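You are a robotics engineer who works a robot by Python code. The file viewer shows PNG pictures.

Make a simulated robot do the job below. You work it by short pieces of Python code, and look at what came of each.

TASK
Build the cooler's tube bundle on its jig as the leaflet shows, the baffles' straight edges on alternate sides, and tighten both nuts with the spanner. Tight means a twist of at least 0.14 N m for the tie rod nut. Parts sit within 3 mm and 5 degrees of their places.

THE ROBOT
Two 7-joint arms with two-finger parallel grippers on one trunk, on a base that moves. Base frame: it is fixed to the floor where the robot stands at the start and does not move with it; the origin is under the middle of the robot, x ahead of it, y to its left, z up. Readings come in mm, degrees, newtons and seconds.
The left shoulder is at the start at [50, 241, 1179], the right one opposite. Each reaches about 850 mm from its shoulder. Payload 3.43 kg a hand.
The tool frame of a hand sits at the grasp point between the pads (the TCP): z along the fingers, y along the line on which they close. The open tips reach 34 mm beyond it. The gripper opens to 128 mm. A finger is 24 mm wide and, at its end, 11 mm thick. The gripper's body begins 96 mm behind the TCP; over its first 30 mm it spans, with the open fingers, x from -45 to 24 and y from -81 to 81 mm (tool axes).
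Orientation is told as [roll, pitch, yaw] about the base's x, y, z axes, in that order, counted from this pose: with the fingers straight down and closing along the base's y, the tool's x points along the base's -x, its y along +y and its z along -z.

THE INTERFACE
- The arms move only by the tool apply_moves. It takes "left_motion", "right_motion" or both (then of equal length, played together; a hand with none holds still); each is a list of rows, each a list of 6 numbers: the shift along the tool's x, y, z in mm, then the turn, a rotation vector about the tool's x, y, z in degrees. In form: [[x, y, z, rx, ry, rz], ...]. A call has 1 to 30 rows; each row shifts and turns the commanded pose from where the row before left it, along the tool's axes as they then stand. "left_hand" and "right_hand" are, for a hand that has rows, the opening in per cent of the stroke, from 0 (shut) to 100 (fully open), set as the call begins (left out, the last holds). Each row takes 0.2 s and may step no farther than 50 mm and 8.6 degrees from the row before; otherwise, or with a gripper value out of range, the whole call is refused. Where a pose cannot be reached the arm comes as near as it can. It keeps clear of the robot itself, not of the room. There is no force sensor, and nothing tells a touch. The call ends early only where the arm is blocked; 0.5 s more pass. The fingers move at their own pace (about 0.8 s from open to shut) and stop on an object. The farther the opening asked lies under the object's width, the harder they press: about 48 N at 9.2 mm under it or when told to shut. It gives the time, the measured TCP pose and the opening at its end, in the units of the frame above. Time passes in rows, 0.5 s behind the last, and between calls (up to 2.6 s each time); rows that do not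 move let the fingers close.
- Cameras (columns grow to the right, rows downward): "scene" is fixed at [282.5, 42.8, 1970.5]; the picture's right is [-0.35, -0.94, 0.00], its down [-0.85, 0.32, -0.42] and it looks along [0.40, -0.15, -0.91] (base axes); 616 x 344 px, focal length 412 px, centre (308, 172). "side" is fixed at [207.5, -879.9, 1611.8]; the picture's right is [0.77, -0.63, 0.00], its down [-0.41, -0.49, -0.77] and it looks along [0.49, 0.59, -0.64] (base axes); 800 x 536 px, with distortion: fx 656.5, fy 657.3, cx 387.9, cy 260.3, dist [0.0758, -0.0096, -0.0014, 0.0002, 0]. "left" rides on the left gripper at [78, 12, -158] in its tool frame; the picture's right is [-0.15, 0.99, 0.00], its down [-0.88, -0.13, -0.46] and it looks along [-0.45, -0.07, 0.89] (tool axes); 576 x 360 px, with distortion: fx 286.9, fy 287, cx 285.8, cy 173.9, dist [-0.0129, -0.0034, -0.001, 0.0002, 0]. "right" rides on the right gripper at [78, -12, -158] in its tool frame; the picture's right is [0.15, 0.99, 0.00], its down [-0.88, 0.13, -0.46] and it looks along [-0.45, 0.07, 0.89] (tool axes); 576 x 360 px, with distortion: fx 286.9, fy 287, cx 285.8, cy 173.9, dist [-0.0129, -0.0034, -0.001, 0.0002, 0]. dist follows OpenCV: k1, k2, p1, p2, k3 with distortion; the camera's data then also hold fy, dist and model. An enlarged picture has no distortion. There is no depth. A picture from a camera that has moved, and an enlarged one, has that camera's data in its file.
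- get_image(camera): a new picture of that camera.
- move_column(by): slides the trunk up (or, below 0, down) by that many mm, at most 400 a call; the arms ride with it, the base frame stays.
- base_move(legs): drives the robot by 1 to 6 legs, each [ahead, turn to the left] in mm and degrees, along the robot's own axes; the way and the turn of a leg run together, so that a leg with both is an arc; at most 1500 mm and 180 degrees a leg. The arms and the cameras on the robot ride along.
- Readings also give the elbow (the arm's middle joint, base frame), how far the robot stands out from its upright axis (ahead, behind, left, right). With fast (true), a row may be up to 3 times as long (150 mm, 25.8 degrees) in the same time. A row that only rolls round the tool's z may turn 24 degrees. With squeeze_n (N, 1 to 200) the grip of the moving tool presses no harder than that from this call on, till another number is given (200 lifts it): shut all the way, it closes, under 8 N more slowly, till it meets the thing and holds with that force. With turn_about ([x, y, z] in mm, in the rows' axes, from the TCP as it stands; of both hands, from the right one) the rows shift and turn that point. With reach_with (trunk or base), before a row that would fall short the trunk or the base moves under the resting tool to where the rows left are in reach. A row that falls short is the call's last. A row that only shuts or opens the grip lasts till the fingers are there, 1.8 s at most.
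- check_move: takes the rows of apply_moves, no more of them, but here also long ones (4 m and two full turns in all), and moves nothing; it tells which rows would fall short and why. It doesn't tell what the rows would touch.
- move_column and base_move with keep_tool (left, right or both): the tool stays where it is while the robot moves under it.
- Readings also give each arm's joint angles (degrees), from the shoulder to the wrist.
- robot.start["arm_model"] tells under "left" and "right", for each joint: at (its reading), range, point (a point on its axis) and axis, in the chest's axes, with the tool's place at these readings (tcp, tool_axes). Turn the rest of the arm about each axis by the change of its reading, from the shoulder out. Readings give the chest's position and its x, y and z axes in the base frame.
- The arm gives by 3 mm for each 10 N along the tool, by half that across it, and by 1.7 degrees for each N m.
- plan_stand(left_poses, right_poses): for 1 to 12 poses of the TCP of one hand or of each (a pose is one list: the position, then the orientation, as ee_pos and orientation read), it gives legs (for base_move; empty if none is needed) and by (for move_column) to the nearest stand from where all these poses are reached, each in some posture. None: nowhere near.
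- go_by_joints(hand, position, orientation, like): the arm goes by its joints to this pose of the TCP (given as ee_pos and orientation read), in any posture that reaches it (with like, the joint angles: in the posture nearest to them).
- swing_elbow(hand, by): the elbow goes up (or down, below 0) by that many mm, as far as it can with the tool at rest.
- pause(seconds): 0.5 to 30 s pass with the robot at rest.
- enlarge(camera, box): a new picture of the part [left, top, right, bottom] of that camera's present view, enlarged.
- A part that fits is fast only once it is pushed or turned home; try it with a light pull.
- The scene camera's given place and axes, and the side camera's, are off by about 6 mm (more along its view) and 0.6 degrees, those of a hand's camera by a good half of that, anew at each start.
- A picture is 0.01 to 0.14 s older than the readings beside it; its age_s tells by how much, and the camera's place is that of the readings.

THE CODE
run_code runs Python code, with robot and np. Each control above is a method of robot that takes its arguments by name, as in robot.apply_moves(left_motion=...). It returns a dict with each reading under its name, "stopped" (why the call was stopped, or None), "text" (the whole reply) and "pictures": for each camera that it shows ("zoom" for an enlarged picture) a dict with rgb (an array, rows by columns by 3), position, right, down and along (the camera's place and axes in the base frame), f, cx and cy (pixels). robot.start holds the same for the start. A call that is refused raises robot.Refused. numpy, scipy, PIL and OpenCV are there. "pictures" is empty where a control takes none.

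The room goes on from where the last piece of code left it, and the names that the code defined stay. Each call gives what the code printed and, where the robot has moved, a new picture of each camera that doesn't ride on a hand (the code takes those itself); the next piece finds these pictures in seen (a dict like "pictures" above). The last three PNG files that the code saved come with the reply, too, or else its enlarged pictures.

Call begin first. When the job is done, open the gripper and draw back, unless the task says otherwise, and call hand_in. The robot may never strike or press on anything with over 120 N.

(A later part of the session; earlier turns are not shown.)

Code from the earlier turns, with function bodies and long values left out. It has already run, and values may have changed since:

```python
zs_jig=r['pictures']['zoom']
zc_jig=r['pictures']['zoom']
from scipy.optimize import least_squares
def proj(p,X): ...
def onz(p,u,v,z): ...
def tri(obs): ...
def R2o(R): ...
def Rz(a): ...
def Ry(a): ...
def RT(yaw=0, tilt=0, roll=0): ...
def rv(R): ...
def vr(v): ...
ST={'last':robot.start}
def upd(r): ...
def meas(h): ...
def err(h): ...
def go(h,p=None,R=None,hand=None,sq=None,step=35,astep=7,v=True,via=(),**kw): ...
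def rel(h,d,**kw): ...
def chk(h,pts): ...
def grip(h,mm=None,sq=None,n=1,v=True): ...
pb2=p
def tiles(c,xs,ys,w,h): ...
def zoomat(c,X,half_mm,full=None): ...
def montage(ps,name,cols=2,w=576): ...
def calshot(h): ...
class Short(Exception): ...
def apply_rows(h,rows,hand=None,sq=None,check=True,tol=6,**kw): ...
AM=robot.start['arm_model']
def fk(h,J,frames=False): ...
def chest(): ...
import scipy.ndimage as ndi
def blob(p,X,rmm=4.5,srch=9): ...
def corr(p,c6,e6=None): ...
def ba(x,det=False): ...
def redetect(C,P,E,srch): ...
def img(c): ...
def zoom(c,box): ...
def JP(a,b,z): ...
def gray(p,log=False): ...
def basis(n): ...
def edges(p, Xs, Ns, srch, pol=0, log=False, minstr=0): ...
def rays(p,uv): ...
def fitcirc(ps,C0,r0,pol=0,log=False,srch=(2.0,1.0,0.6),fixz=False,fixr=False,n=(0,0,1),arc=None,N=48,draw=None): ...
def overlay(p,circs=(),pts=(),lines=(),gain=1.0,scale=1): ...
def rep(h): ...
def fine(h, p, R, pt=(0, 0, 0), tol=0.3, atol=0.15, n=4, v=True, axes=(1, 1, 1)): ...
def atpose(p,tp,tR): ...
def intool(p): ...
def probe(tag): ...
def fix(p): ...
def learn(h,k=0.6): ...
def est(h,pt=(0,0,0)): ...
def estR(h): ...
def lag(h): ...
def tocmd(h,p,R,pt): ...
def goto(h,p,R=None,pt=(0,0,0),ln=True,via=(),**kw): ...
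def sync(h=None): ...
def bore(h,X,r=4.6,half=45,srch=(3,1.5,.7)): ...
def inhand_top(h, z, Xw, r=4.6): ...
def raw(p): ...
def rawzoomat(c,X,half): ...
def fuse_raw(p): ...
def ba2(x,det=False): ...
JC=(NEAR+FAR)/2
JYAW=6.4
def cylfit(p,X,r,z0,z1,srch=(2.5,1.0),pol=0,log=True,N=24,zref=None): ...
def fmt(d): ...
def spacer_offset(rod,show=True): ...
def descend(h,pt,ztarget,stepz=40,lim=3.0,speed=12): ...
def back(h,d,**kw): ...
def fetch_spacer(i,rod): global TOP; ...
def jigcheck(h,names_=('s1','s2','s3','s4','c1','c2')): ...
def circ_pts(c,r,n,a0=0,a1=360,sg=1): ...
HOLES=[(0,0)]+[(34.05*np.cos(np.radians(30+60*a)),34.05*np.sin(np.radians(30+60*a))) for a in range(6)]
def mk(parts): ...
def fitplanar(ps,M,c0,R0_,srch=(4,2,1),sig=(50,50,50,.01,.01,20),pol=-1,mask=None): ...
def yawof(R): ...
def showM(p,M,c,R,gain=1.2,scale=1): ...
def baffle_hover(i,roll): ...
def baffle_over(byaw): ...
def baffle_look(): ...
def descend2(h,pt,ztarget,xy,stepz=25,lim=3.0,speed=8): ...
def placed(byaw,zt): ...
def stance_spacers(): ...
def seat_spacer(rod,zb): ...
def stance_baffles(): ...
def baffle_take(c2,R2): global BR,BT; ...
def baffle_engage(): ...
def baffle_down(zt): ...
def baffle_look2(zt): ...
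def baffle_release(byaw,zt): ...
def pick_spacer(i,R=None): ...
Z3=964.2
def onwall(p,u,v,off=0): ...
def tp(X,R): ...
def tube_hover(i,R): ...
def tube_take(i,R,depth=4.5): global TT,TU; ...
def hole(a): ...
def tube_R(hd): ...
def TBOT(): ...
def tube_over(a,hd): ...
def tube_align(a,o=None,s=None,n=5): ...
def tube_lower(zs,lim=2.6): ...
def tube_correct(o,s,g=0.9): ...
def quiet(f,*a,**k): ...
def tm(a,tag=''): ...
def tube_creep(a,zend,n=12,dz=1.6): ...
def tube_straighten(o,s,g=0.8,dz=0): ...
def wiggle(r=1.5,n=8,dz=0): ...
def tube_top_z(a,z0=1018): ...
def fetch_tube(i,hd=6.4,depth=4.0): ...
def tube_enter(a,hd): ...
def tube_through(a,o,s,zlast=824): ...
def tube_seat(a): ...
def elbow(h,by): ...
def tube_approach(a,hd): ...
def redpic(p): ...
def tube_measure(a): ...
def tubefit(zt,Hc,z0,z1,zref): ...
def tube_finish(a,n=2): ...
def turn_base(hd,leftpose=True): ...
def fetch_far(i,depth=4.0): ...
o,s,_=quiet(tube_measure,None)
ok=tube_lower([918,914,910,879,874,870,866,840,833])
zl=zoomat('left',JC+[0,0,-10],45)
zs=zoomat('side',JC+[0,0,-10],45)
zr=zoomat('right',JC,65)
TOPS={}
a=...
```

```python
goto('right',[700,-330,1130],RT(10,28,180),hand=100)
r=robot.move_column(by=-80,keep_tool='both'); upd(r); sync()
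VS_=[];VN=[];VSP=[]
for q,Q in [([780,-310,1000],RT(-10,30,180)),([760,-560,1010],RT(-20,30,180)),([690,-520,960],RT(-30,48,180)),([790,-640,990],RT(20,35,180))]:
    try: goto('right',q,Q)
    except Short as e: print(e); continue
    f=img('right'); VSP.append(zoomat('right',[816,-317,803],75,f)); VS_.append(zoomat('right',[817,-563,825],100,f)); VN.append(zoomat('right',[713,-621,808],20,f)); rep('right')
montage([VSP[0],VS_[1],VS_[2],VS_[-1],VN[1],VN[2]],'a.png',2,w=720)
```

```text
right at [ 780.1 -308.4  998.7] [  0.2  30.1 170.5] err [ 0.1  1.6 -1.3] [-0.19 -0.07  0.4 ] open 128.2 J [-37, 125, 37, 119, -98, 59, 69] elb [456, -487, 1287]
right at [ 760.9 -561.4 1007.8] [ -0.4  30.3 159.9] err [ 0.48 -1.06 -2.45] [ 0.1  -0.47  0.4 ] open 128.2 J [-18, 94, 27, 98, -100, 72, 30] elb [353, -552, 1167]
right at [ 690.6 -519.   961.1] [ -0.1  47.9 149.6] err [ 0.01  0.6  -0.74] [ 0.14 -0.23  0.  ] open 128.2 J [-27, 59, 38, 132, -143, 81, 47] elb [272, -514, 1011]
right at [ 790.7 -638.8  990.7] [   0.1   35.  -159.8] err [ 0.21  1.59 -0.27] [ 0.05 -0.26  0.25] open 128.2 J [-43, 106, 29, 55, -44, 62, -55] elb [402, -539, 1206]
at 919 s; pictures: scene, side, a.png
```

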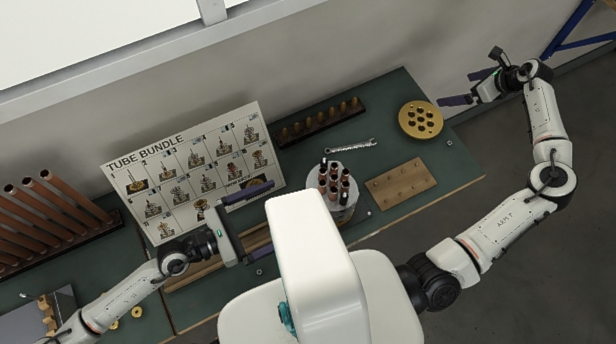

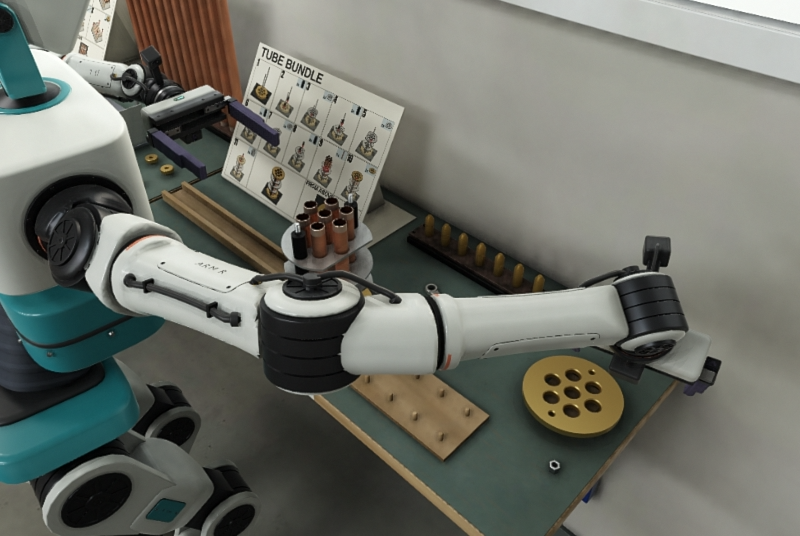

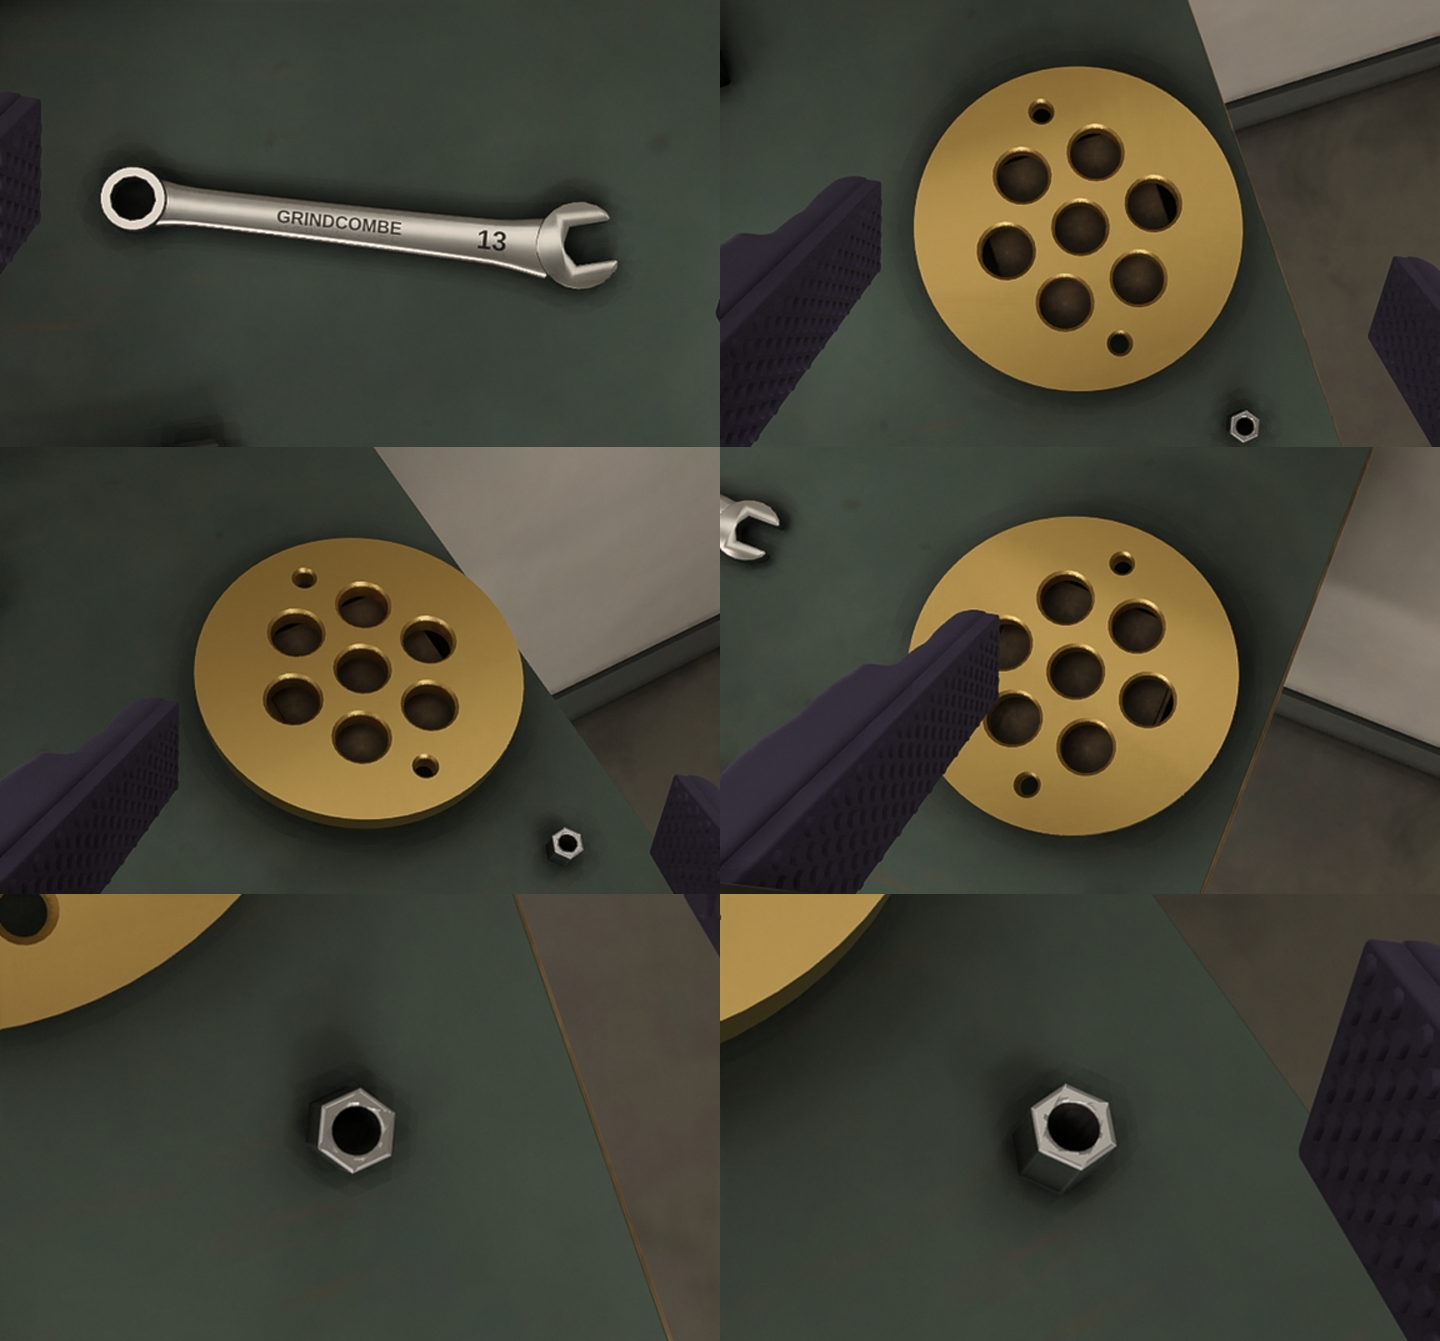

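```python
MS=mk([circ_pts((0,0),72.3,100)]+[circ_pts(c,12.6,16,sg=-1) for c in HOLES]+[circ_pts((s*54.2,0),5.7,12,sg=-1) for s in(1,-1)])
c,r,e=fitcirc(VS_[1:],[817,-563,828],72.3,pol=-1,srch=(5,2,1),N=100); print('rim',c,r,e); SC=c
hs=[]
for s in(1,-1):
    h,rr,e=fitcirc(VS_[1:2]+VS_[3:],c+Rz(6.4)@[54.2*s,0,0],5,pol=1,srch=(2.5,1.2,.7),fixz=True); hs.append(h); print('  hole',h,rr,e)
print('yaw',np.degrees(np.arctan2(*(hs[0]-hs[1])[1::-1])))
k=.8
print('nut top',fitcirc(VN[1:],[713,-622,812],4,pol=1,srch=(3,1.5,.8)))
print('nut',tri([(VN[1],357*k,(1130-894)*k),(VN[2],(1074-720)*k,(1125-894)*k)]))
print('nut base corner',tri([(VN[2],(1062-720)*k,(1194-894)*k),(VN[1],357*k,(1130-894)*k)]))
for z in (796,800,804):
    print(z,[ (Rz(-6.3)@(onz(p,u*k,v*k,z)-SC))[:2] for p,u,v in[(VS_[1],1189-720,2),(VS_[1],1342-720,445),(VS_[2],376,2),(VS_[2],650,850-447),(VS_[3],1368-720,2),(VS_[3],1199-720,445)]])
print('ring',tri([(VSP[0],133*k,198*k),(fix(zs_jig),646,290),(fix(zc_jig),310/1.5,50/1.5)]))
```

```text
rim [ 815.25 -562.47  830.04] 72.51337691456297 0.08911225986717852
  hole [ 868.57 -556.09  830.04] 4.8791799921665095 0.21134481589504173
  hole [ 760.69 -567.84  830.04] 5.215618680158234 0.36073663238391074
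yaw 6.2139054859466745
nut top (array([ 715.01, -621.98,  814.18]), np.float64(3.7078102424863024), 0.22277518846636601)
nut (array([ 711.33, -619.04,  809.92]), [0.05, 0.05])
nut base corner (array([ 707.99, -625.5 ,  777.97]), [0.02, 0.02])
796 [array([ 96.12, -89.69]), array([-135.24,  -89.88]), array([140.33, -89.86]), array([-128.82,  -84.54]), array([174.61, -86.46]), array([-71.02, -87.22])]
800 [array([ 94.48, -88.51]), array([-134.49,  -88.69]), array([136.61, -87.45]), array([-129.27,  -82.2 ]), array([172.01, -86.26]), array([-70.96, -87.  ])]
804 [array([ 92.84, -87.32]), array([-133.75,  -87.5 ]), array([132.88, -85.03]), array([-129.72,  -79.85]), array([169.41, -86.05]), array([-70.89, -86.79])]
ring (array([ 826.06, -242.05,  806.87]), [0.46, 0.55, 0.33])
at 919 s; pictures: none, as the robot has not moved
```

```python
SC=np.array([815.1,-562.3,830.0])
for z in (0,400,800): print(z,onz(pb2,30/1.5,160/1.5,z),onz(pb2,30/1.5,215/1.5,z))
goto('right',[640,-360,1150],RT(0,20,180)); goto('left',[600,200,1180],RT(-20,20,180))
r=robot.move_column(by=70); upd(r); sync(); rep('right'); rep('left'); print(ST['stands out'])
r=robot.base_move(legs=[[-200,0]]); upd(r); sync(); print(r['stopped'],ST['robot x, y, heading'])
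goto('right',[400,-420,1200],RT(-80,50,180),astep=8); rep('right')
a=img('right')
goto('right',[250,-520,1200],RT(-135,55,180),astep=8); rep('right')
montage([a,img('right')],'a.png',2,w=800)
```

```text
0 [-882.2  -445.71    0.  ] [-738.55 -563.79    0.  ]
400 [-478.29 -417.44  400.  ] [-379.96 -498.27  400.  ]
800 [ -74.37 -389.17  800.  ] [ -21.37 -432.75  800.  ]
Traceback (most recent call last):
  File "code91", line 4, in <module>
    goto('right',[640,-360,1150],RT(0,20,180)); goto('left',[600,200,1180],RT(-20,20,180))
                                                ~~~~^^^^^^^^^^^^^^^^^^^^^^^^^^^^^^^^^^^^^^
  File "code20", line 25, in goto
    r=go(h,*tocmd(h,p,R,pt),via=[tocmd(h,a,R if b is None else b,pt) for a,b in via],**kw)
  File "code7", line 58, in go
    r=apply_rows(h,rows,hand,sq,**kw)
  File "code12", line 9, in apply_rows
    if not t.startswith('every row is in reach'): raise Short(t)
                                                  ^^^^^^^^^^^^^^
Short: left hand would fall short: row 3, 4, 5, 6, 7, 8, 9 (row 3: joint 4 at its end (1 is at the shoulder); short by 17.0 mm and 6.0 degrees; another posture of the arm reaches the last pose; with reach_with the robot looks for a place from which the rows are in reach)
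at 922 s; pictures: scene, side
```

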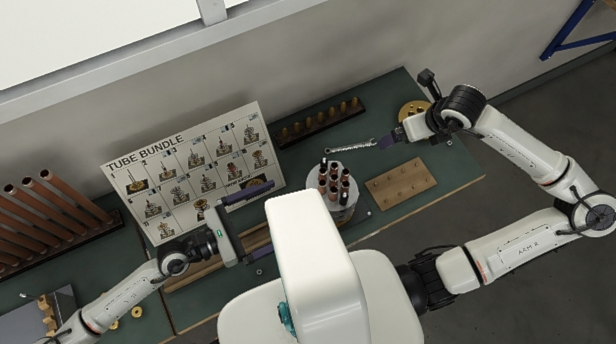

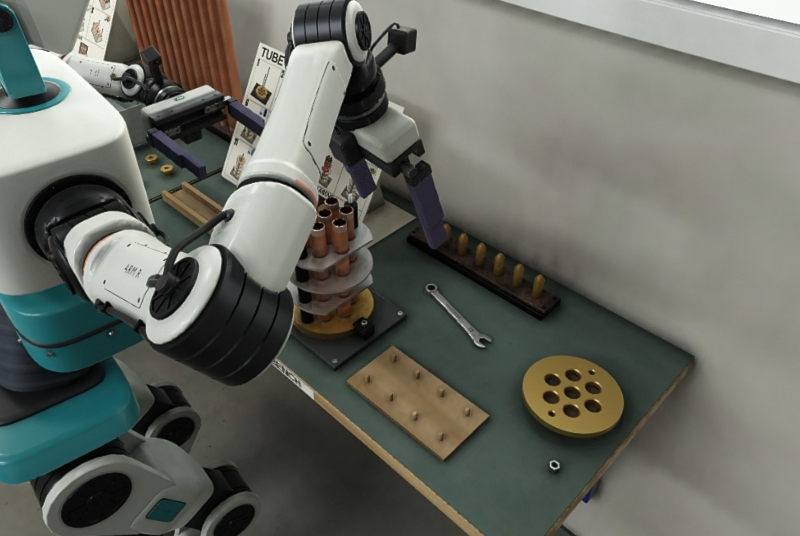

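```python
goto('left',[680,60,1180],RT(-60,30,180)); goto('left',[660,150,1180],RT(-30,20,180))
r=robot.move_column(by=70); upd(r); sync(); rep('right'); rep('left'); print(ST['stands out'])
r=robot.base_move(legs=[[-170,0]]); upd(r); sync(); print(r['stopped'],ST['robot x, y, heading'])
ims=[]
for q,Q in [([520,-480,1220],RT(-60,40,180)),([380,-600,1220],RT(-100,45,180))]:
    try: goto('right',q,Q,astep=8); rep('right'); ims.append(img('right'))
    except Short as e: print(e)
montage(ims,'a.png',2,w=800)
```

```text
right at [ 639.5 -359.6 1214.8] [ -0.1  19.9 180. ] err [ 0.35  0.63 -0.36] [ 0.05 -0.    0.06] open 128.2 J [4, 110, 31, 119, -66, 93, 38] elb [334, -529, 1333]
left at [ 657.8  152.1 1248.8] [  0.1  20.  150. ] err [-0.76  0.58 -0.21] [ 0.14  0.03 -0.05] open 128.0 J [124, 47, -77, 113, -66, 98, 43] elb [511, 453, 1344]
[439.0, 280.0, 518.0, 600.0]
None [107.6, -0.9, -0.5]
right at [ 521.1 -478.4 1219.4] [  0.2  40.2 120.1] err [ 1.1  1.6 -0.6] [-0.25  0.03 -0.03] open 128.2 J [-3, 124, 22, 115, -93, 91, 92] elb [186, -496, 1392]
right at [ 380.3 -599.8 1221.5] [-0.1 44.8 79.8] err [0.66 0.38 1.33] [ 0.02 -0.07 -0.18] open 128.2 J [19, 130, -11, 114, -93, 101, 110] elb [110, -479, 1404]
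at 935 s; pictures: scene, side, a.png
```

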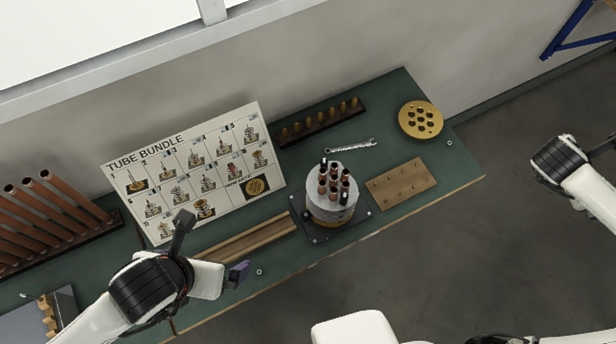

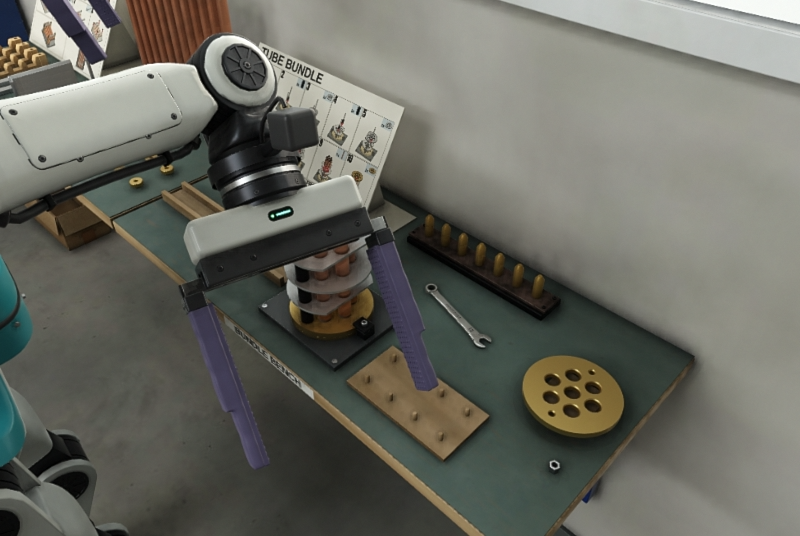

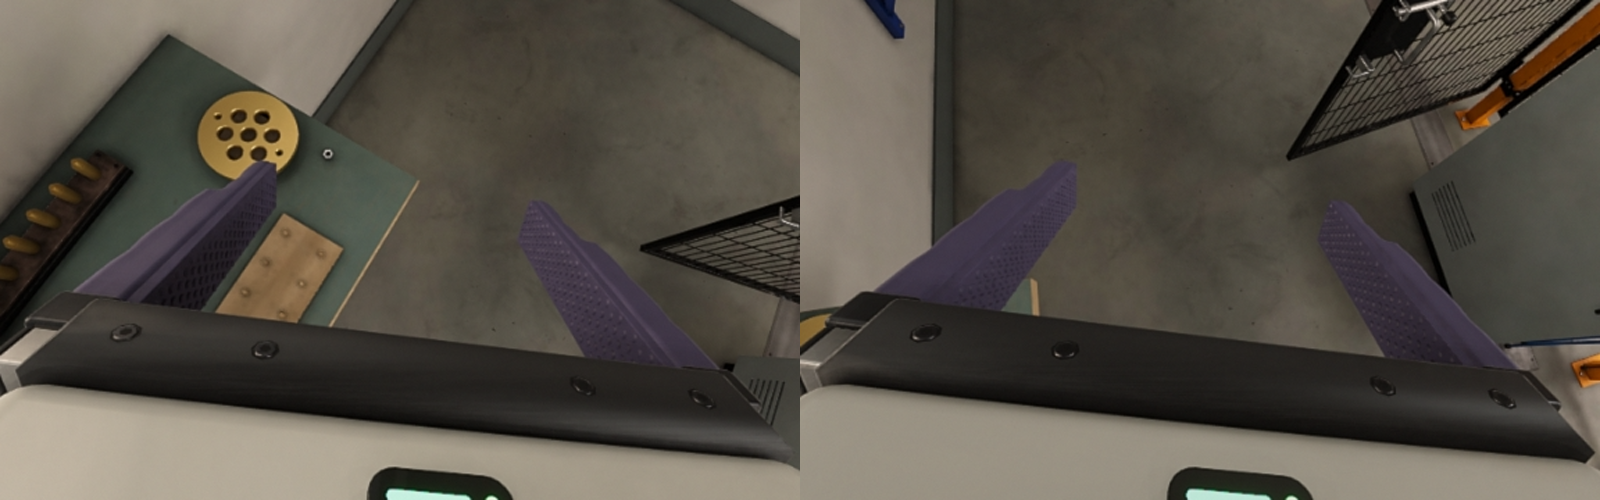

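```python
p=ims[1]; k=576/800
for n,u,v,z in [('cab',610,197,0),('cab',650,290,0),('door',488,158,30),('wall',155,200,0),('pole',705,345,0),('pole@1000',705,345,1000),('cab top?',795,70,1000)]: print(n,onz(p,u*k,v*k,z))
print(tri([(ims[0],641*k,248*k),(p,488*k,158*k)]))
```

```text
cab [ -648.4  -1126.53     0.  ]
cab [-722.03 -741.56    0.  ]
door [ -147.74 -1291.09    30.  ]
wall [ 1090.33 -1153.59     0.  ]
pole [-889.93 -526.08    0.  ]
pole@1000 [  42.23 -539.45 1000.  ]
cab top? [-214.98 -891.28 1000.  ]
(array([  -97.29, -1226.62,   150.21]), [2.3, 2.3])
at 935 s; pictures: none, as the robot has not moved
```

```python
goto('right',[500,-330,1200],RT(-10,20,180),astep=8)
r=robot.move_column(by=-50); upd(r); sync(); print(ST['stands out'],ST['left_elbow'],ST['right_elbow'])
r=robot.base_move(legs=[[0,-90],[480,0],[0,95]]); upd(r); sync(); print(r['stopped'],ST['robot x, y, heading']); rep('right'); rep('left')
# pinch pose: tool z along heading, tool y vertical
def RH(hd,up=0,side=1):
    z=Rz(hd)@Ry(-up)@np.array([1.,0,0]); y=side*(Rz(hd)@Ry(-up)@np.array([0,0,1.])); return np.c_[np.cross(y,z),y,z]
for side in(1,-1):
    R=RH(96.3,0,side); print(side,R[:,0],R2o(R))
    P1=SC+Rz(6.3)@[0,-83,-5]; P2=JP(0,-83,1011)
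    print(robot.plan_stand(right_poses=[list(map(float,np.r_[P,R2o(R)])) for P in(P1,P1-R[:,2]*60,P1+[0,0,200],P2,P2+[0,0,40])])['text'])
```

```text
[439.0, 280.0, 518.0, 567.0] [342.3, 452.5, 1296.0] [179.1, -491.3, 1343.7]
None [132.9, -496.2, 8.2]
right at [ 567.9 -762.7 1149.3] [  0.   20.2 178. ] err [-0.63  0.85  0.33] [-0.   -0.01  0.15] open 128.2 J [-2, 124, 28, 119, -64, 79, 50] elb [273, -969, 1345]
left at [ 491.8 -290.2 1199.8] [  0.2  20.  158. ] err [-0.15  0.09 -0.82] [0.01 0.13 0.03] open 128.0 J [124, 47, -77, 113, -66, 98, 43] elb [305, -11, 1295]
1 [-0.99 -0.11  0.  ] [90.   0.   6.3]
legs: [[0.0, -18.4], [237.2, 0.0], [0.0, 18.4]]
by: -200.0
-1 [ 0.99  0.11 -0.  ] [ -90.     0.  -173.7]
legs: [[0.0, -18.4], [237.2, 0.0], [0.0, 18.4]]
by: -200.0
at 950 s; pictures: scene, side
```

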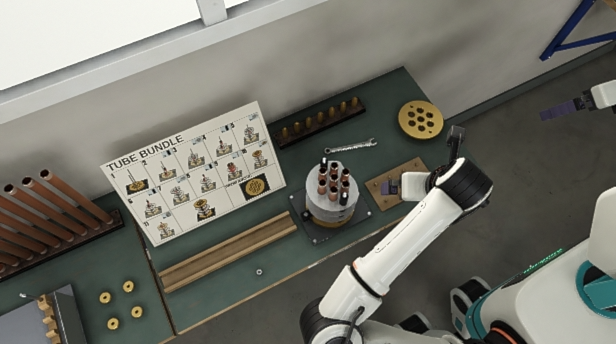

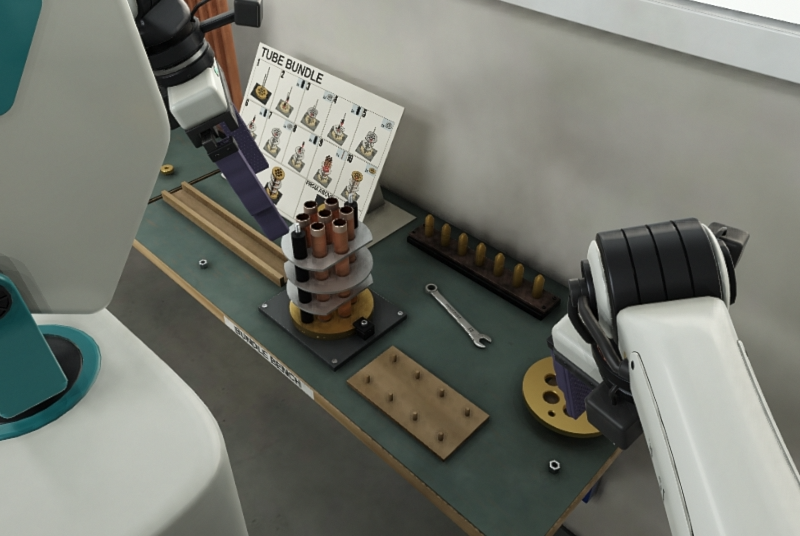

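```python
def ik(h,P,R,base,J0,Jpref=None,w=0.02):
    bx,by,hd,cz=base; B=Rz(hd); Pl=B.T@(np.array(P)-[bx,by,cz]); Rl=B.T@R; rg=np.array(AM[h]['range']); mid=rg.mean(1); half=(rg[:,1]-rg[:,0])/2
    def f(J):
        p,Q=fk(h,J); return np.r_[p-Pl,rv(Q@Rl.T)*3,0.6*((J-mid)/half)**5]
    so=least_squares(f,np.clip(J0,rg[:,0]+.1,rg[:,1]-.1),bounds=(rg[:,0],rg[:,1]),max_nfev=60); J=so.x
    el=B@fk(h,J,True)[2][3]+[bx,by,cz]
    return J,float(np.linalg.norm(so.fun[:6])),float(np.min(np.minimum(J-rg[:,0],rg[:,1]-J))),el
RP=RH(96.3,0,-1); P1=SC+Rz(6.3)@[0,-83,-5]; P2=JP(0,-83,1011)
for base in [(330,-520,8,1020),(330,-600,15,1000),(340,-650,25,1000),(300,-620,20,950),(350,-700,35,980),(350,-560,8,970)]:
    J=np.array([-40,90,20,70,0,70,-50.]); out=[]
    for P in (P1-RP[:,2]*60,P1,P1+[0,0,215],P2+[0,0,30],P2):
        J,e,m,el=ik('right',P,RP,base,J); out.append((round(e,1),round(m)))
        if P is P1 or P is P2: out.append((np.round(J).astype(int).tolist(),np.round(el).astype(int).tolist()))
    print(base,out)
```

```text
(330, -520, 8, 1020) [(20.4, 0), (17.2, 0), ([-66, 147, 1, 86, 59, 86, -62], [680, -885, 1108]), (0.0, 22), (79.6, 0), (85.7, 0), ([-66, 147, 72, 124, 107, 9, -92], [681, -869, 1124])]
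(330, -600, 15, 1000) [(0.0, 1), (0.0, 0), ([-66, 138, 11, 93, 56, 75, -62], [707, -960, 1077]), (0.0, 26), (112.5, 0), (117.0, 0), ([-66, 147, 75, 121, 132, 7, -115], [721, -903, 1105])]
(340, -650, 25, 1000) [(0.0, 13), (0.0, 7), ([-59, 126, 7, 105, 56, 66, -68], [745, -1002, 1079]), (0.0, 30), (98.8, 0), (103.5, 0), ([-66, 147, 73, 118, -29, -10, 46], [778, -880, 1105])]
(300, -620, 20, 950) [(0.0, 12), (0.0, 9), ([-57, 129, 13, 95, 50, 69, -53], [677, -993, 1043]), (0.0, 29), (93.1, 0), (94.9, 0), ([-66, 147, 78, 114, -39, -5, 58], [715, -888, 1056])]
(350, -700, 35, 980) [(0.0, 31), (0.0, 28), ([16, 89, -46, 116, 22, 40, -45], [722, -1112, 966]), (0.0, 21), (0.0, 41), (0.0, 40), ([88, 18, -82, 104, 16, -25, -18], [821, -761, 972])]
(350, -560, 8, 970) [(0.0, 3), (0.0, 2), ([-64, 136, 19, 93, 46, 74, -54], [674, -970, 1051]), (0.0, 22), (113.5, 0), (116.4, 0), ([-66, 147, 80, 125, -51, -5, 69], [701, -908, 1077])]
at 950 s; pictures: none, as the robot has not moved
```

```python
path=[P1-RP[:,2]*60,P1,P1+[0,0,100],P1+[0,0,215],(P1+P2)/2+[0,0,130],P2+[0,0,30],P2]
for base in [(330,-520,8,1020),(330,-560,10,1000),(320,-600,15,1000),(300,-600,20,1020),(330,-650,20,1020)]:
    for J0 in ([88,18,-82,104,16,-25,-18],[110,40,-110,90,30,60,-50]):
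        J=np.array(J0,float); out=[]
        for P in path:
            J,e,m,el=ik('right',P,RP,base,J); out.append((round(e,1),round(m)))
            if P is P1 or P is P2: out.append((np.round(J).astype(int).tolist(),np.round(el).astype(int).tolist()))
        print(base,out)
```

```text
(330, -520, 8, 1020) [(0.0, 34), (0.0, 44), ([51, 60, -69, 79, -10, 71, -18], [585, -989, 916]), (0.0, 47), (0.0, 48), (0.0, 29), (0.0, 32), (0.0, 32), ([90, 19, -91, 112, -16, -4, 16], [721, -794, 1017])]
(330, -520, 8, 1020) [(0.0, 34), (0.0, 44), ([55, 60, -76, 79, -7, 71, -20], [590, -990, 927]), (0.0, 47), (0.0, 48), (0.0, 29), (0.0, 32), (0.0, 32), ([90, 19, -91, 112, -16, -4, 16], [721, -794, 1017])]
(330, -560, 10, 1000) [(0.0, 42), (0.0, 51), ([50, 61, -67, 86, -11, 64, -15], [597, -1024, 900]), (0.0, 50), (0.0, 49), (0.0, 30), (0.0, 37), (0.0, 37), ([95, 14, -93, 107, -25, -7, 30], [730, -792, 1027])]
(330, -560, 10, 1000) [(0.0, 42), (0.0, 52), ([51, 61, -68, 86, -10, 63, -15], [598, -1024, 902]), (0.0, 50), (0.0, 49), (0.0, 30), (0.0, 37), (0.0, 37), ([95, 14, -92, 107, -19, -7, 23], [731, -792, 1023])]
(320, -600, 15, 1000) [(0.0, 48), (0.0, 54), ([45, 63, -62, 90, -11, 58, -15], [613, -1050, 897]), (0.0, 46), (0.0, 45), (0.0, 30), (0.0, 31), (0.0, 30), ([67, 7, -64, 102, -118, 26, 97], [714, -767, 885])]
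(320, -600, 15, 1000) [(0.0, 48), (0.0, 54), ([54, 65, -74, 90, -4, 57, -20], [621, -1051, 917]), (0.0, 46), (0.0, 45), (0.0, 30), (0.0, 32), (0.0, 30), ([67, 7, -64, 102, -118, 26, 97], [714, -767, 885])]
(300, -600, 20, 1020) [(0.0, 46), (0.0, 55), ([44, 68, -65, 87, -4, 60, -22], [618, -1039, 929]), (0.0, 48), (0.0, 45), (0.0, 29), (0.0, 39), (0.0, 36), ([61, 13, -59, 104, -117, 28, 92], [703, -765, 880])]
(300, -600, 20, 1020) [(0.0, 46), (0.0, 55), ([44, 68, -65, 87, -4, 60, -22], [618, -1039, 929]), (0.0, 48), (0.0, 45), (0.0, 29), (0.0, 39), (0.0, 36), ([61, 13, -59, 104, -117, 27, 92], [704, -766, 881])]
(330, -650, 20, 1020) [(0.0, 51), (0.0, 48), ([43, 66, -67, 96, -4, 49, -23], [651, -1083, 922]), (0.0, 39), (0.0, 36), (0.0, 27), (0.0, 26), (0.0, 26), ([61, 3, -61, 98, -127, 29, 98], [718, -762, 877])]
(330, -650, 20, 1020) [(0.0, 51), (0.0, 48), ([44, 66, -67, 96, -4, 49, -24], [652, -1083, 922]), (0.0, 39), (0.0, 36), (0.0, 27), (0.0, 26), (0.0, 26), ([61, 3, -61, 98, -127, 29, 98], [718, -762, 877])]
at 950 s; pictures: none, as the robot has not moved
```

```python
goto('left',[430,-130,1330],RT(-30,25,180)); rep('left')
base=(*ST['robot x, y, heading'],ST['chest position'][2]); Pt=np.array([620,-800,1150.])
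J,e,m,el=ik('right',Pt,RP,base,np.array([55,55,-70,85,-10,60,-20.])); print(J,e,m,el)
r=robot.go_by_joints(hand='right',position=list(map(float,Pt)),orientation=list(map(float,R2o(RP))),like=list(map(float,J))); upd(r); sync(); print(r['stopped']); rep('right')
```

```text
left at [ 432.4 -127.1 1331. ] [ -0.2  25.3 149.7] err [2.4 2.9 1. ] [ 0.01 -0.35 -0.22] open 128.0 J [151, 62, -90, 91, -54, 115, 7] elb [193, 29, 1309]
[ 74.38  76.71 -72.32  68.13  -4.09  97.27   0.97] 0.0038438104124995957 17.73084340303052 [  346.29 -1009.5   1146.48]
None
right at [ 619.2 -800.5 1151.1] [ -90.     0.  -173.7] err [-0.03 -0.04  0.45] [-0.08  0.    0.02] open 128.2 J [74, 76, -72, 67, -4, 98, 0] elb [345, -1006, 1150]
at 956 s; pictures: scene, side
```

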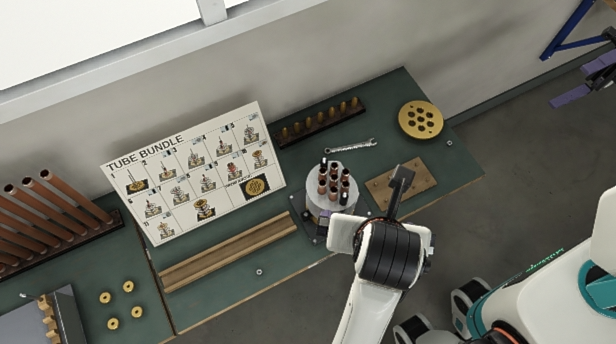

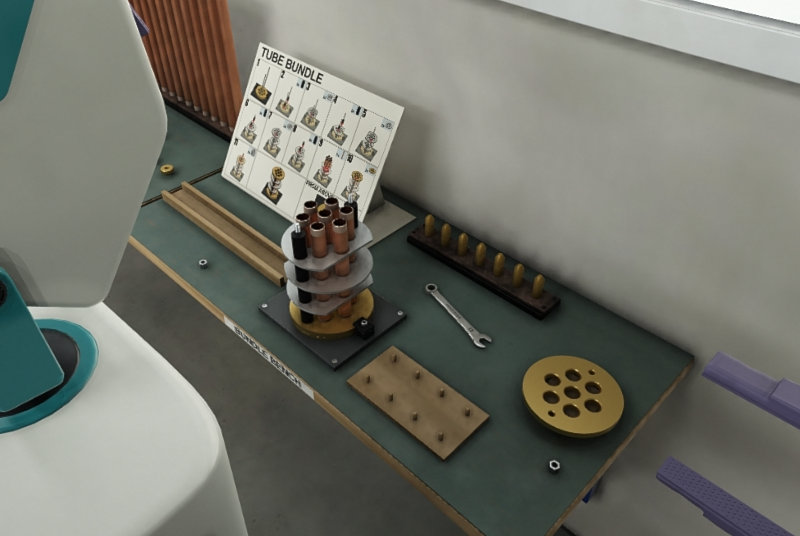

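```python
r=robot.move_column(by=-150); upd(r); sync()
r=robot.base_move(legs=[[170,0]]); upd(r); sync(); print(r['stopped'],ST['robot x, y, heading'],ST['chest position']); rep('right'); rep('left')
def SPt(a,b,z): return np.r_[(SC+Rz(6.3)@[a,b,0])[:2],z]
goto('right',SPt(0,-175,960),RP,hand=26/1.28)
goto('right',SPt(0,-150,825),RP); goto('right',SPt(0,-140,825),RP); rep('right')
f=img('right'); z=zoomat('right',SPt(0,-75,818),30,f); zs=zoomat('side',SPt(0,-90,820),50); zc=zoomat('scene',SPt(0,-60,825),70)
L=[[SPt(-40,-87,800),SPt(40,-87,800)]]
montage([f,overlay(z,[(SC,72.4),(SC-[0,0,10],72.4)],lines=L,gain=1.4),zs,overlay(zc,[(SC,72.4)],[f['tp']+f['tR']@[x,-13,34] for x in(-12,12)])],'a.png',2,w=800)
```

```text
None [303.5, -467.6, 7.7] [302.2, -468.3, 1020.3]
right at [ 788.  -776.5 1000. ] [ -90.1    0.  -173.8] err [-0.11  0.46  0.26] [ 0.01 -0.01 -0.01] open 128.2 J [74, 76, -73, 67, -4, 98, 0] elb [516, -982, 997]
left at [ 598.4 -104.9 1180.9] [  0.   25.  149.7] err [ 0.25 -0.92  0.28] [-0.    0.09 -0.08] open 128.0 J [151, 63, -91, 92, -54, 115, 7] elb [358, 54, 1160]
right at [ 831.  -700.4  826.9] [ -90.1   -0.2 -173.6] err [0.04 0.17 1.62] [-0.09  0.2   0.17] open 30.8 J [59, 58, -77, 54, -6, 93, -20] elb [576, -928, 930]
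at 965 s; pictures: scene, side, a.png
```

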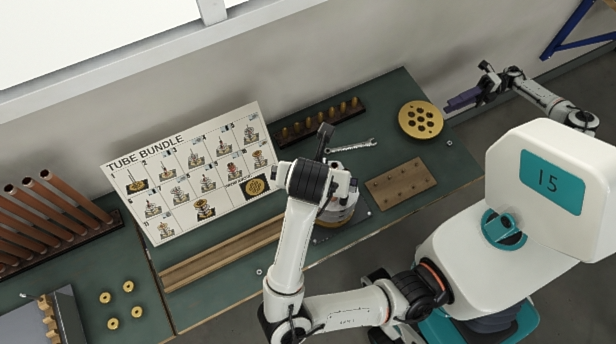

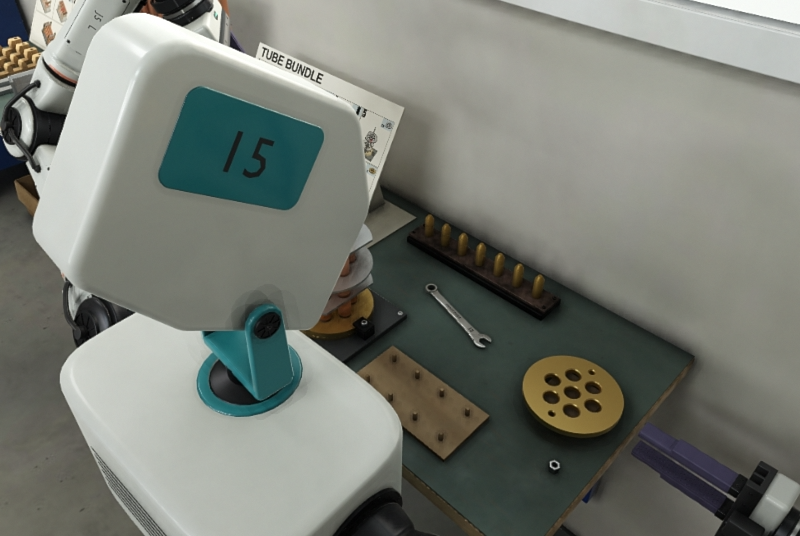

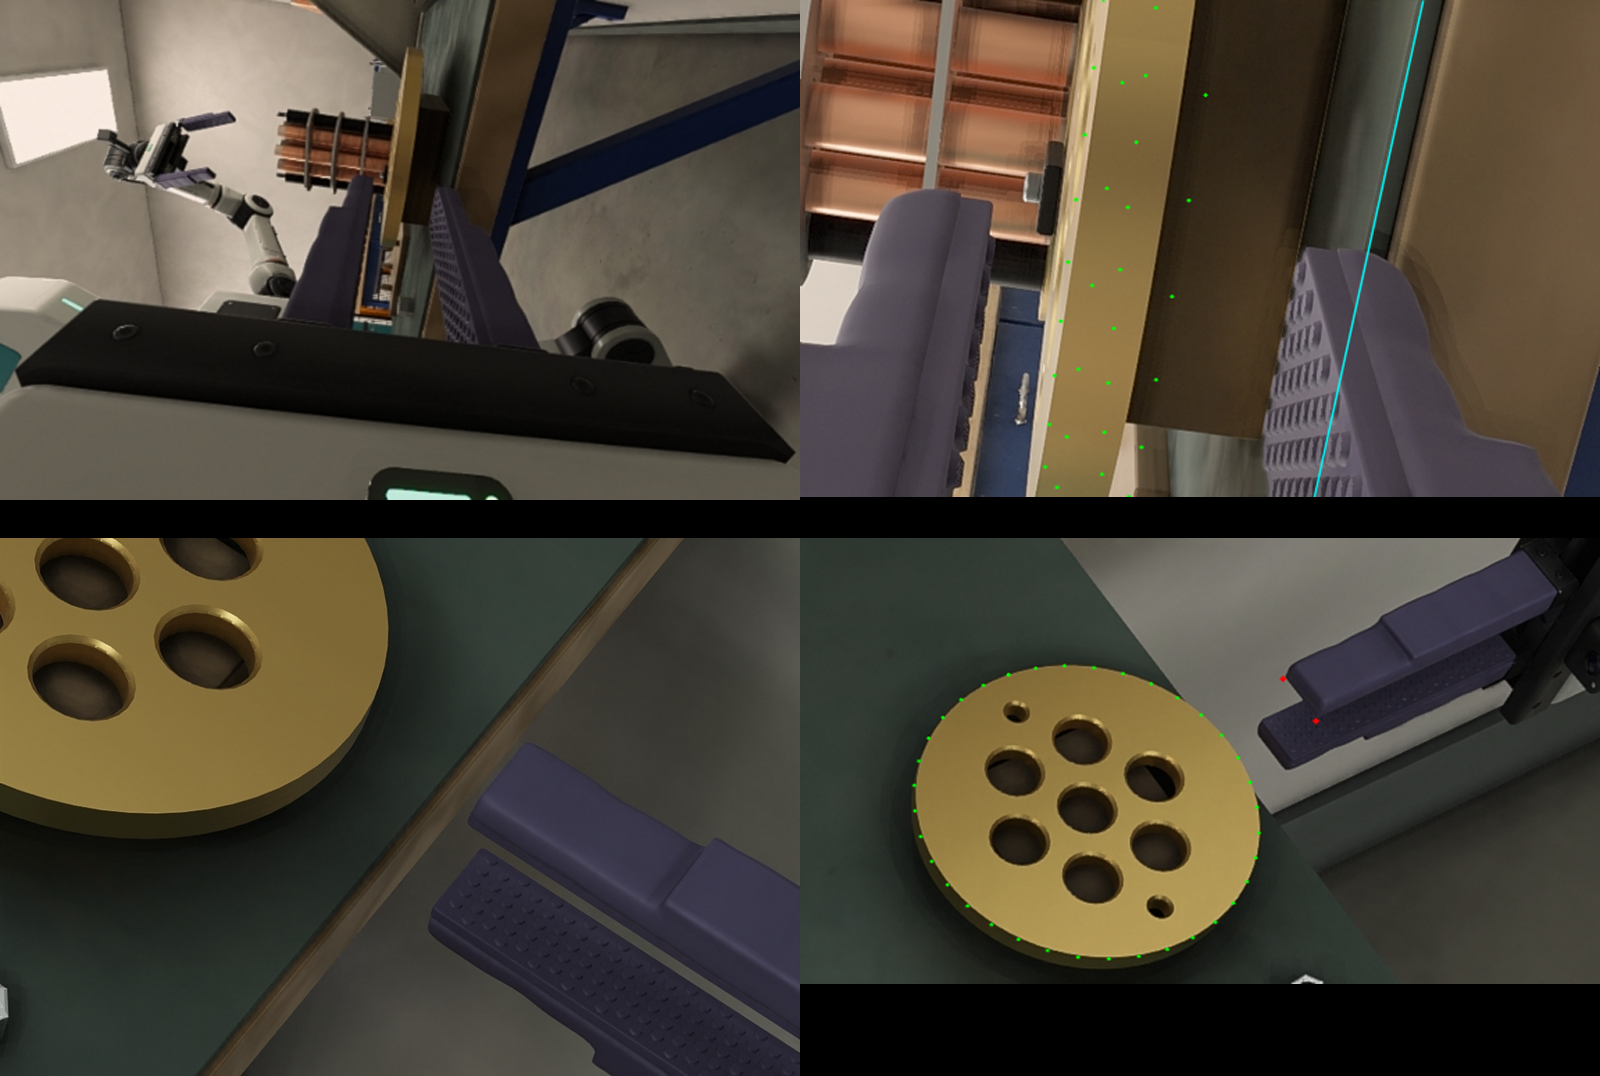

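```python
grip('right',18,sq=200); learn('right')
def rimz(z,C_,zguess,hd=96.3,span=25,srch=6):
    # heights of the near rim's upper and lower edges, seen edge-on
    th=np.radians(np.linspace(hd+180-span,hd+180+span,21)); D=np.c_[np.cos(th),np.sin(th),0*th]; Xs=np.r_[C_[:2],0]+72.4*D
    a=z['rgb'].astype(np.float32); y=(a[...,0]-a[...,2])/(a.sum(2)+20); g=a.sum(2); out=[]
    for X in Xs:
        zz=np.arange(zguess-14,zguess+14,.1); uv=proj(z,np.c_[np.tile(X[:2],(len(zz),1)),zz])
        if uv.min()<1 or uv[:,0].max()>574 or uv[:,1].max()>356: continue
        out.append(ndi.map_coordinates(g,[uv[:,1],uv[:,0]],order=1))
    pr=np.median(out,0); d=np.gradient(ndi.gaussian_filter1d(pr,2)); pk=[(round(float(zz[i]),1),round(float(d[i]),1)) for i in range(1,len(d)-1) if abs(d[i])>abs(d[i-1]) and abs(d[i])>=abs(d[i+1]) and abs(d[i])>4]
    return pk
z=zoomat('right',SPt(0,-72,828),20); print('tool z',z['tp'],rimz(z,SC,828))
print('finger step',Rz(-6.3)@(onz(zc,(1400-800)*.77,(638-538)*.77,851)-onz(zc,(1308-800)*.77,(680-538)*.77,851)))
montage([overlay(z,[(np.r_[SC[:2],833.5],72.4),(np.r_[SC[:2],823.5],72.4)],lines=[[SPt(-40,-87,798),SPt(40,-87,798)]],gain=1.4)],'a.png',1,w=900)
```

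```text
right opening 17.7
tool z [ 831.06 -701.45  826.2 ] [(822.7, 35.5), (832.7, 43.9), (834.1, -14.7), (835.1, -31.5)]
finger step [ -0.22 -47.44   0.  ]
at 966 s; pictures: scene, side, a.png
```

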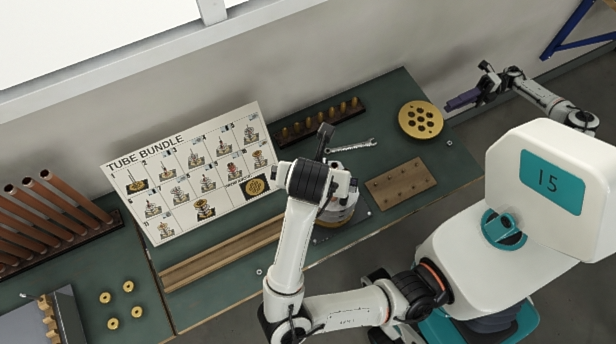

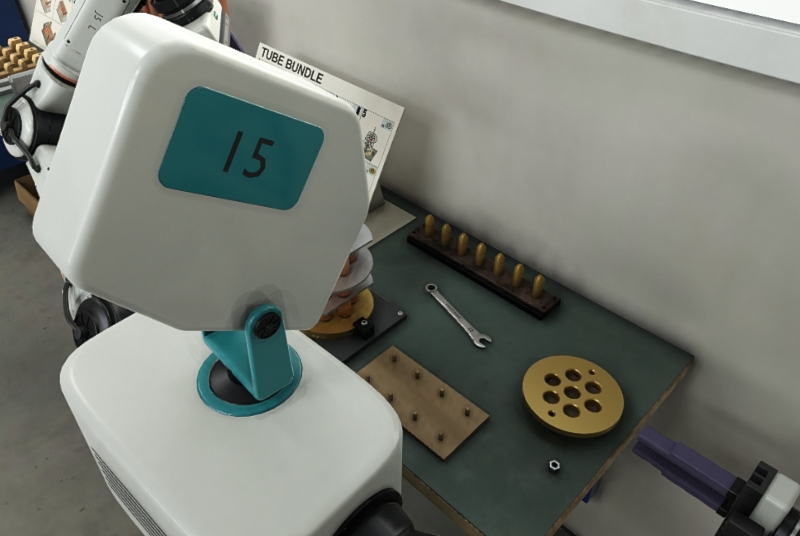

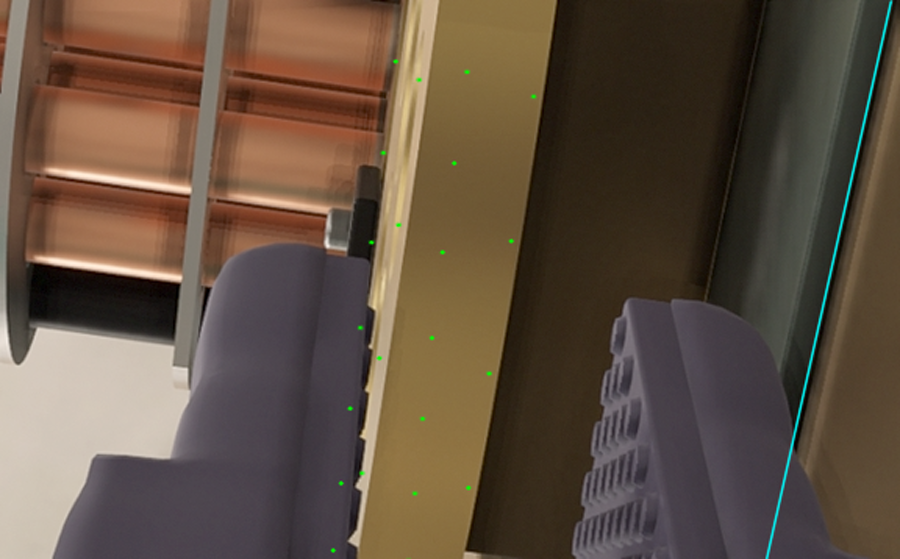

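```python
SC[2]=832.5
zc=zoomat('scene',SC,75); c,R,q=fitplanar([zc],MS,SC,Rz(6.3),sig=(50,50,.01,.01,.01,20)); print('scene: sheet',c,yawof(R),q)
goto('right',SPt(0,-115,827.7),RP,step=10)
z=zoomat('right',SPt(0,-72,828),20); print('tool',z['tp'],rimz(z,SC,828),rv(z['tR']@RP.T))
pk=rimz(z,SC,828); lo=[p for p,s in pk if s>15][0]; dz=lo+5-z['tp'][2]; print(dz)
rel('right',Rz(6.3)@[0,20,0]+[0,0,dz],step=6,v=False); print(lag('right'))
rel('right',Rz(6.3)@[0,13,0],step=5,v=False); print(lag('right'))
z=zoomat('right',SPt(0,-62,828),20); zc=zoomat('scene',SPt(0,-50,830),40); zs=zoomat('side',SPt(0,-55,830),30)
print('TCP rel sheet',Rz(-6.3)@(z['tp']-SC),rimz(z,SC,828))
tipdots=[z['tp']+z['tR']@[x,-9,34] for x in(-12,12)]
montage([z,overlay(zc,[(SC,72.4),(SPt(0,-34.05,832.5),11.5)],tipdots),overlay(zs,[(SC,72.4),(SPt(0,-34.05,832.5),11.5)],tipdots)],'a.png',2,w=800)
```

```text
scene: sheet [ 814.34 -561.82  832.5 ] 6.383059350501442 (0.17, 186)
tool [ 827.71 -677.47  827.07] [(815.1, 6.6), (816.0, -15.0), (822.2, 33.4), (832.2, 46.8), (833.8, -8.3), (835.3, -43.0)] [-0.25 -0.19 -0.42]
0.1294295803481873
(array([-0.19,  1.6 , -0.07]), array([-0.11, -0.04, -0.07]))
(array([0.27, 1.11, 0.89]), array([-0.1 , -0.12, -0.17]))
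TCP rel sheet [  0.33 -81.45  -4.16] [(818.5, -5.2), (822.7, 30.3), (832.7, 35.1), (833.6, 9.9), (834.8, -7.5), (837.0, -50.7), (837.8, 4.1)]
at 970 s; pictures: scene, side, a.png
```

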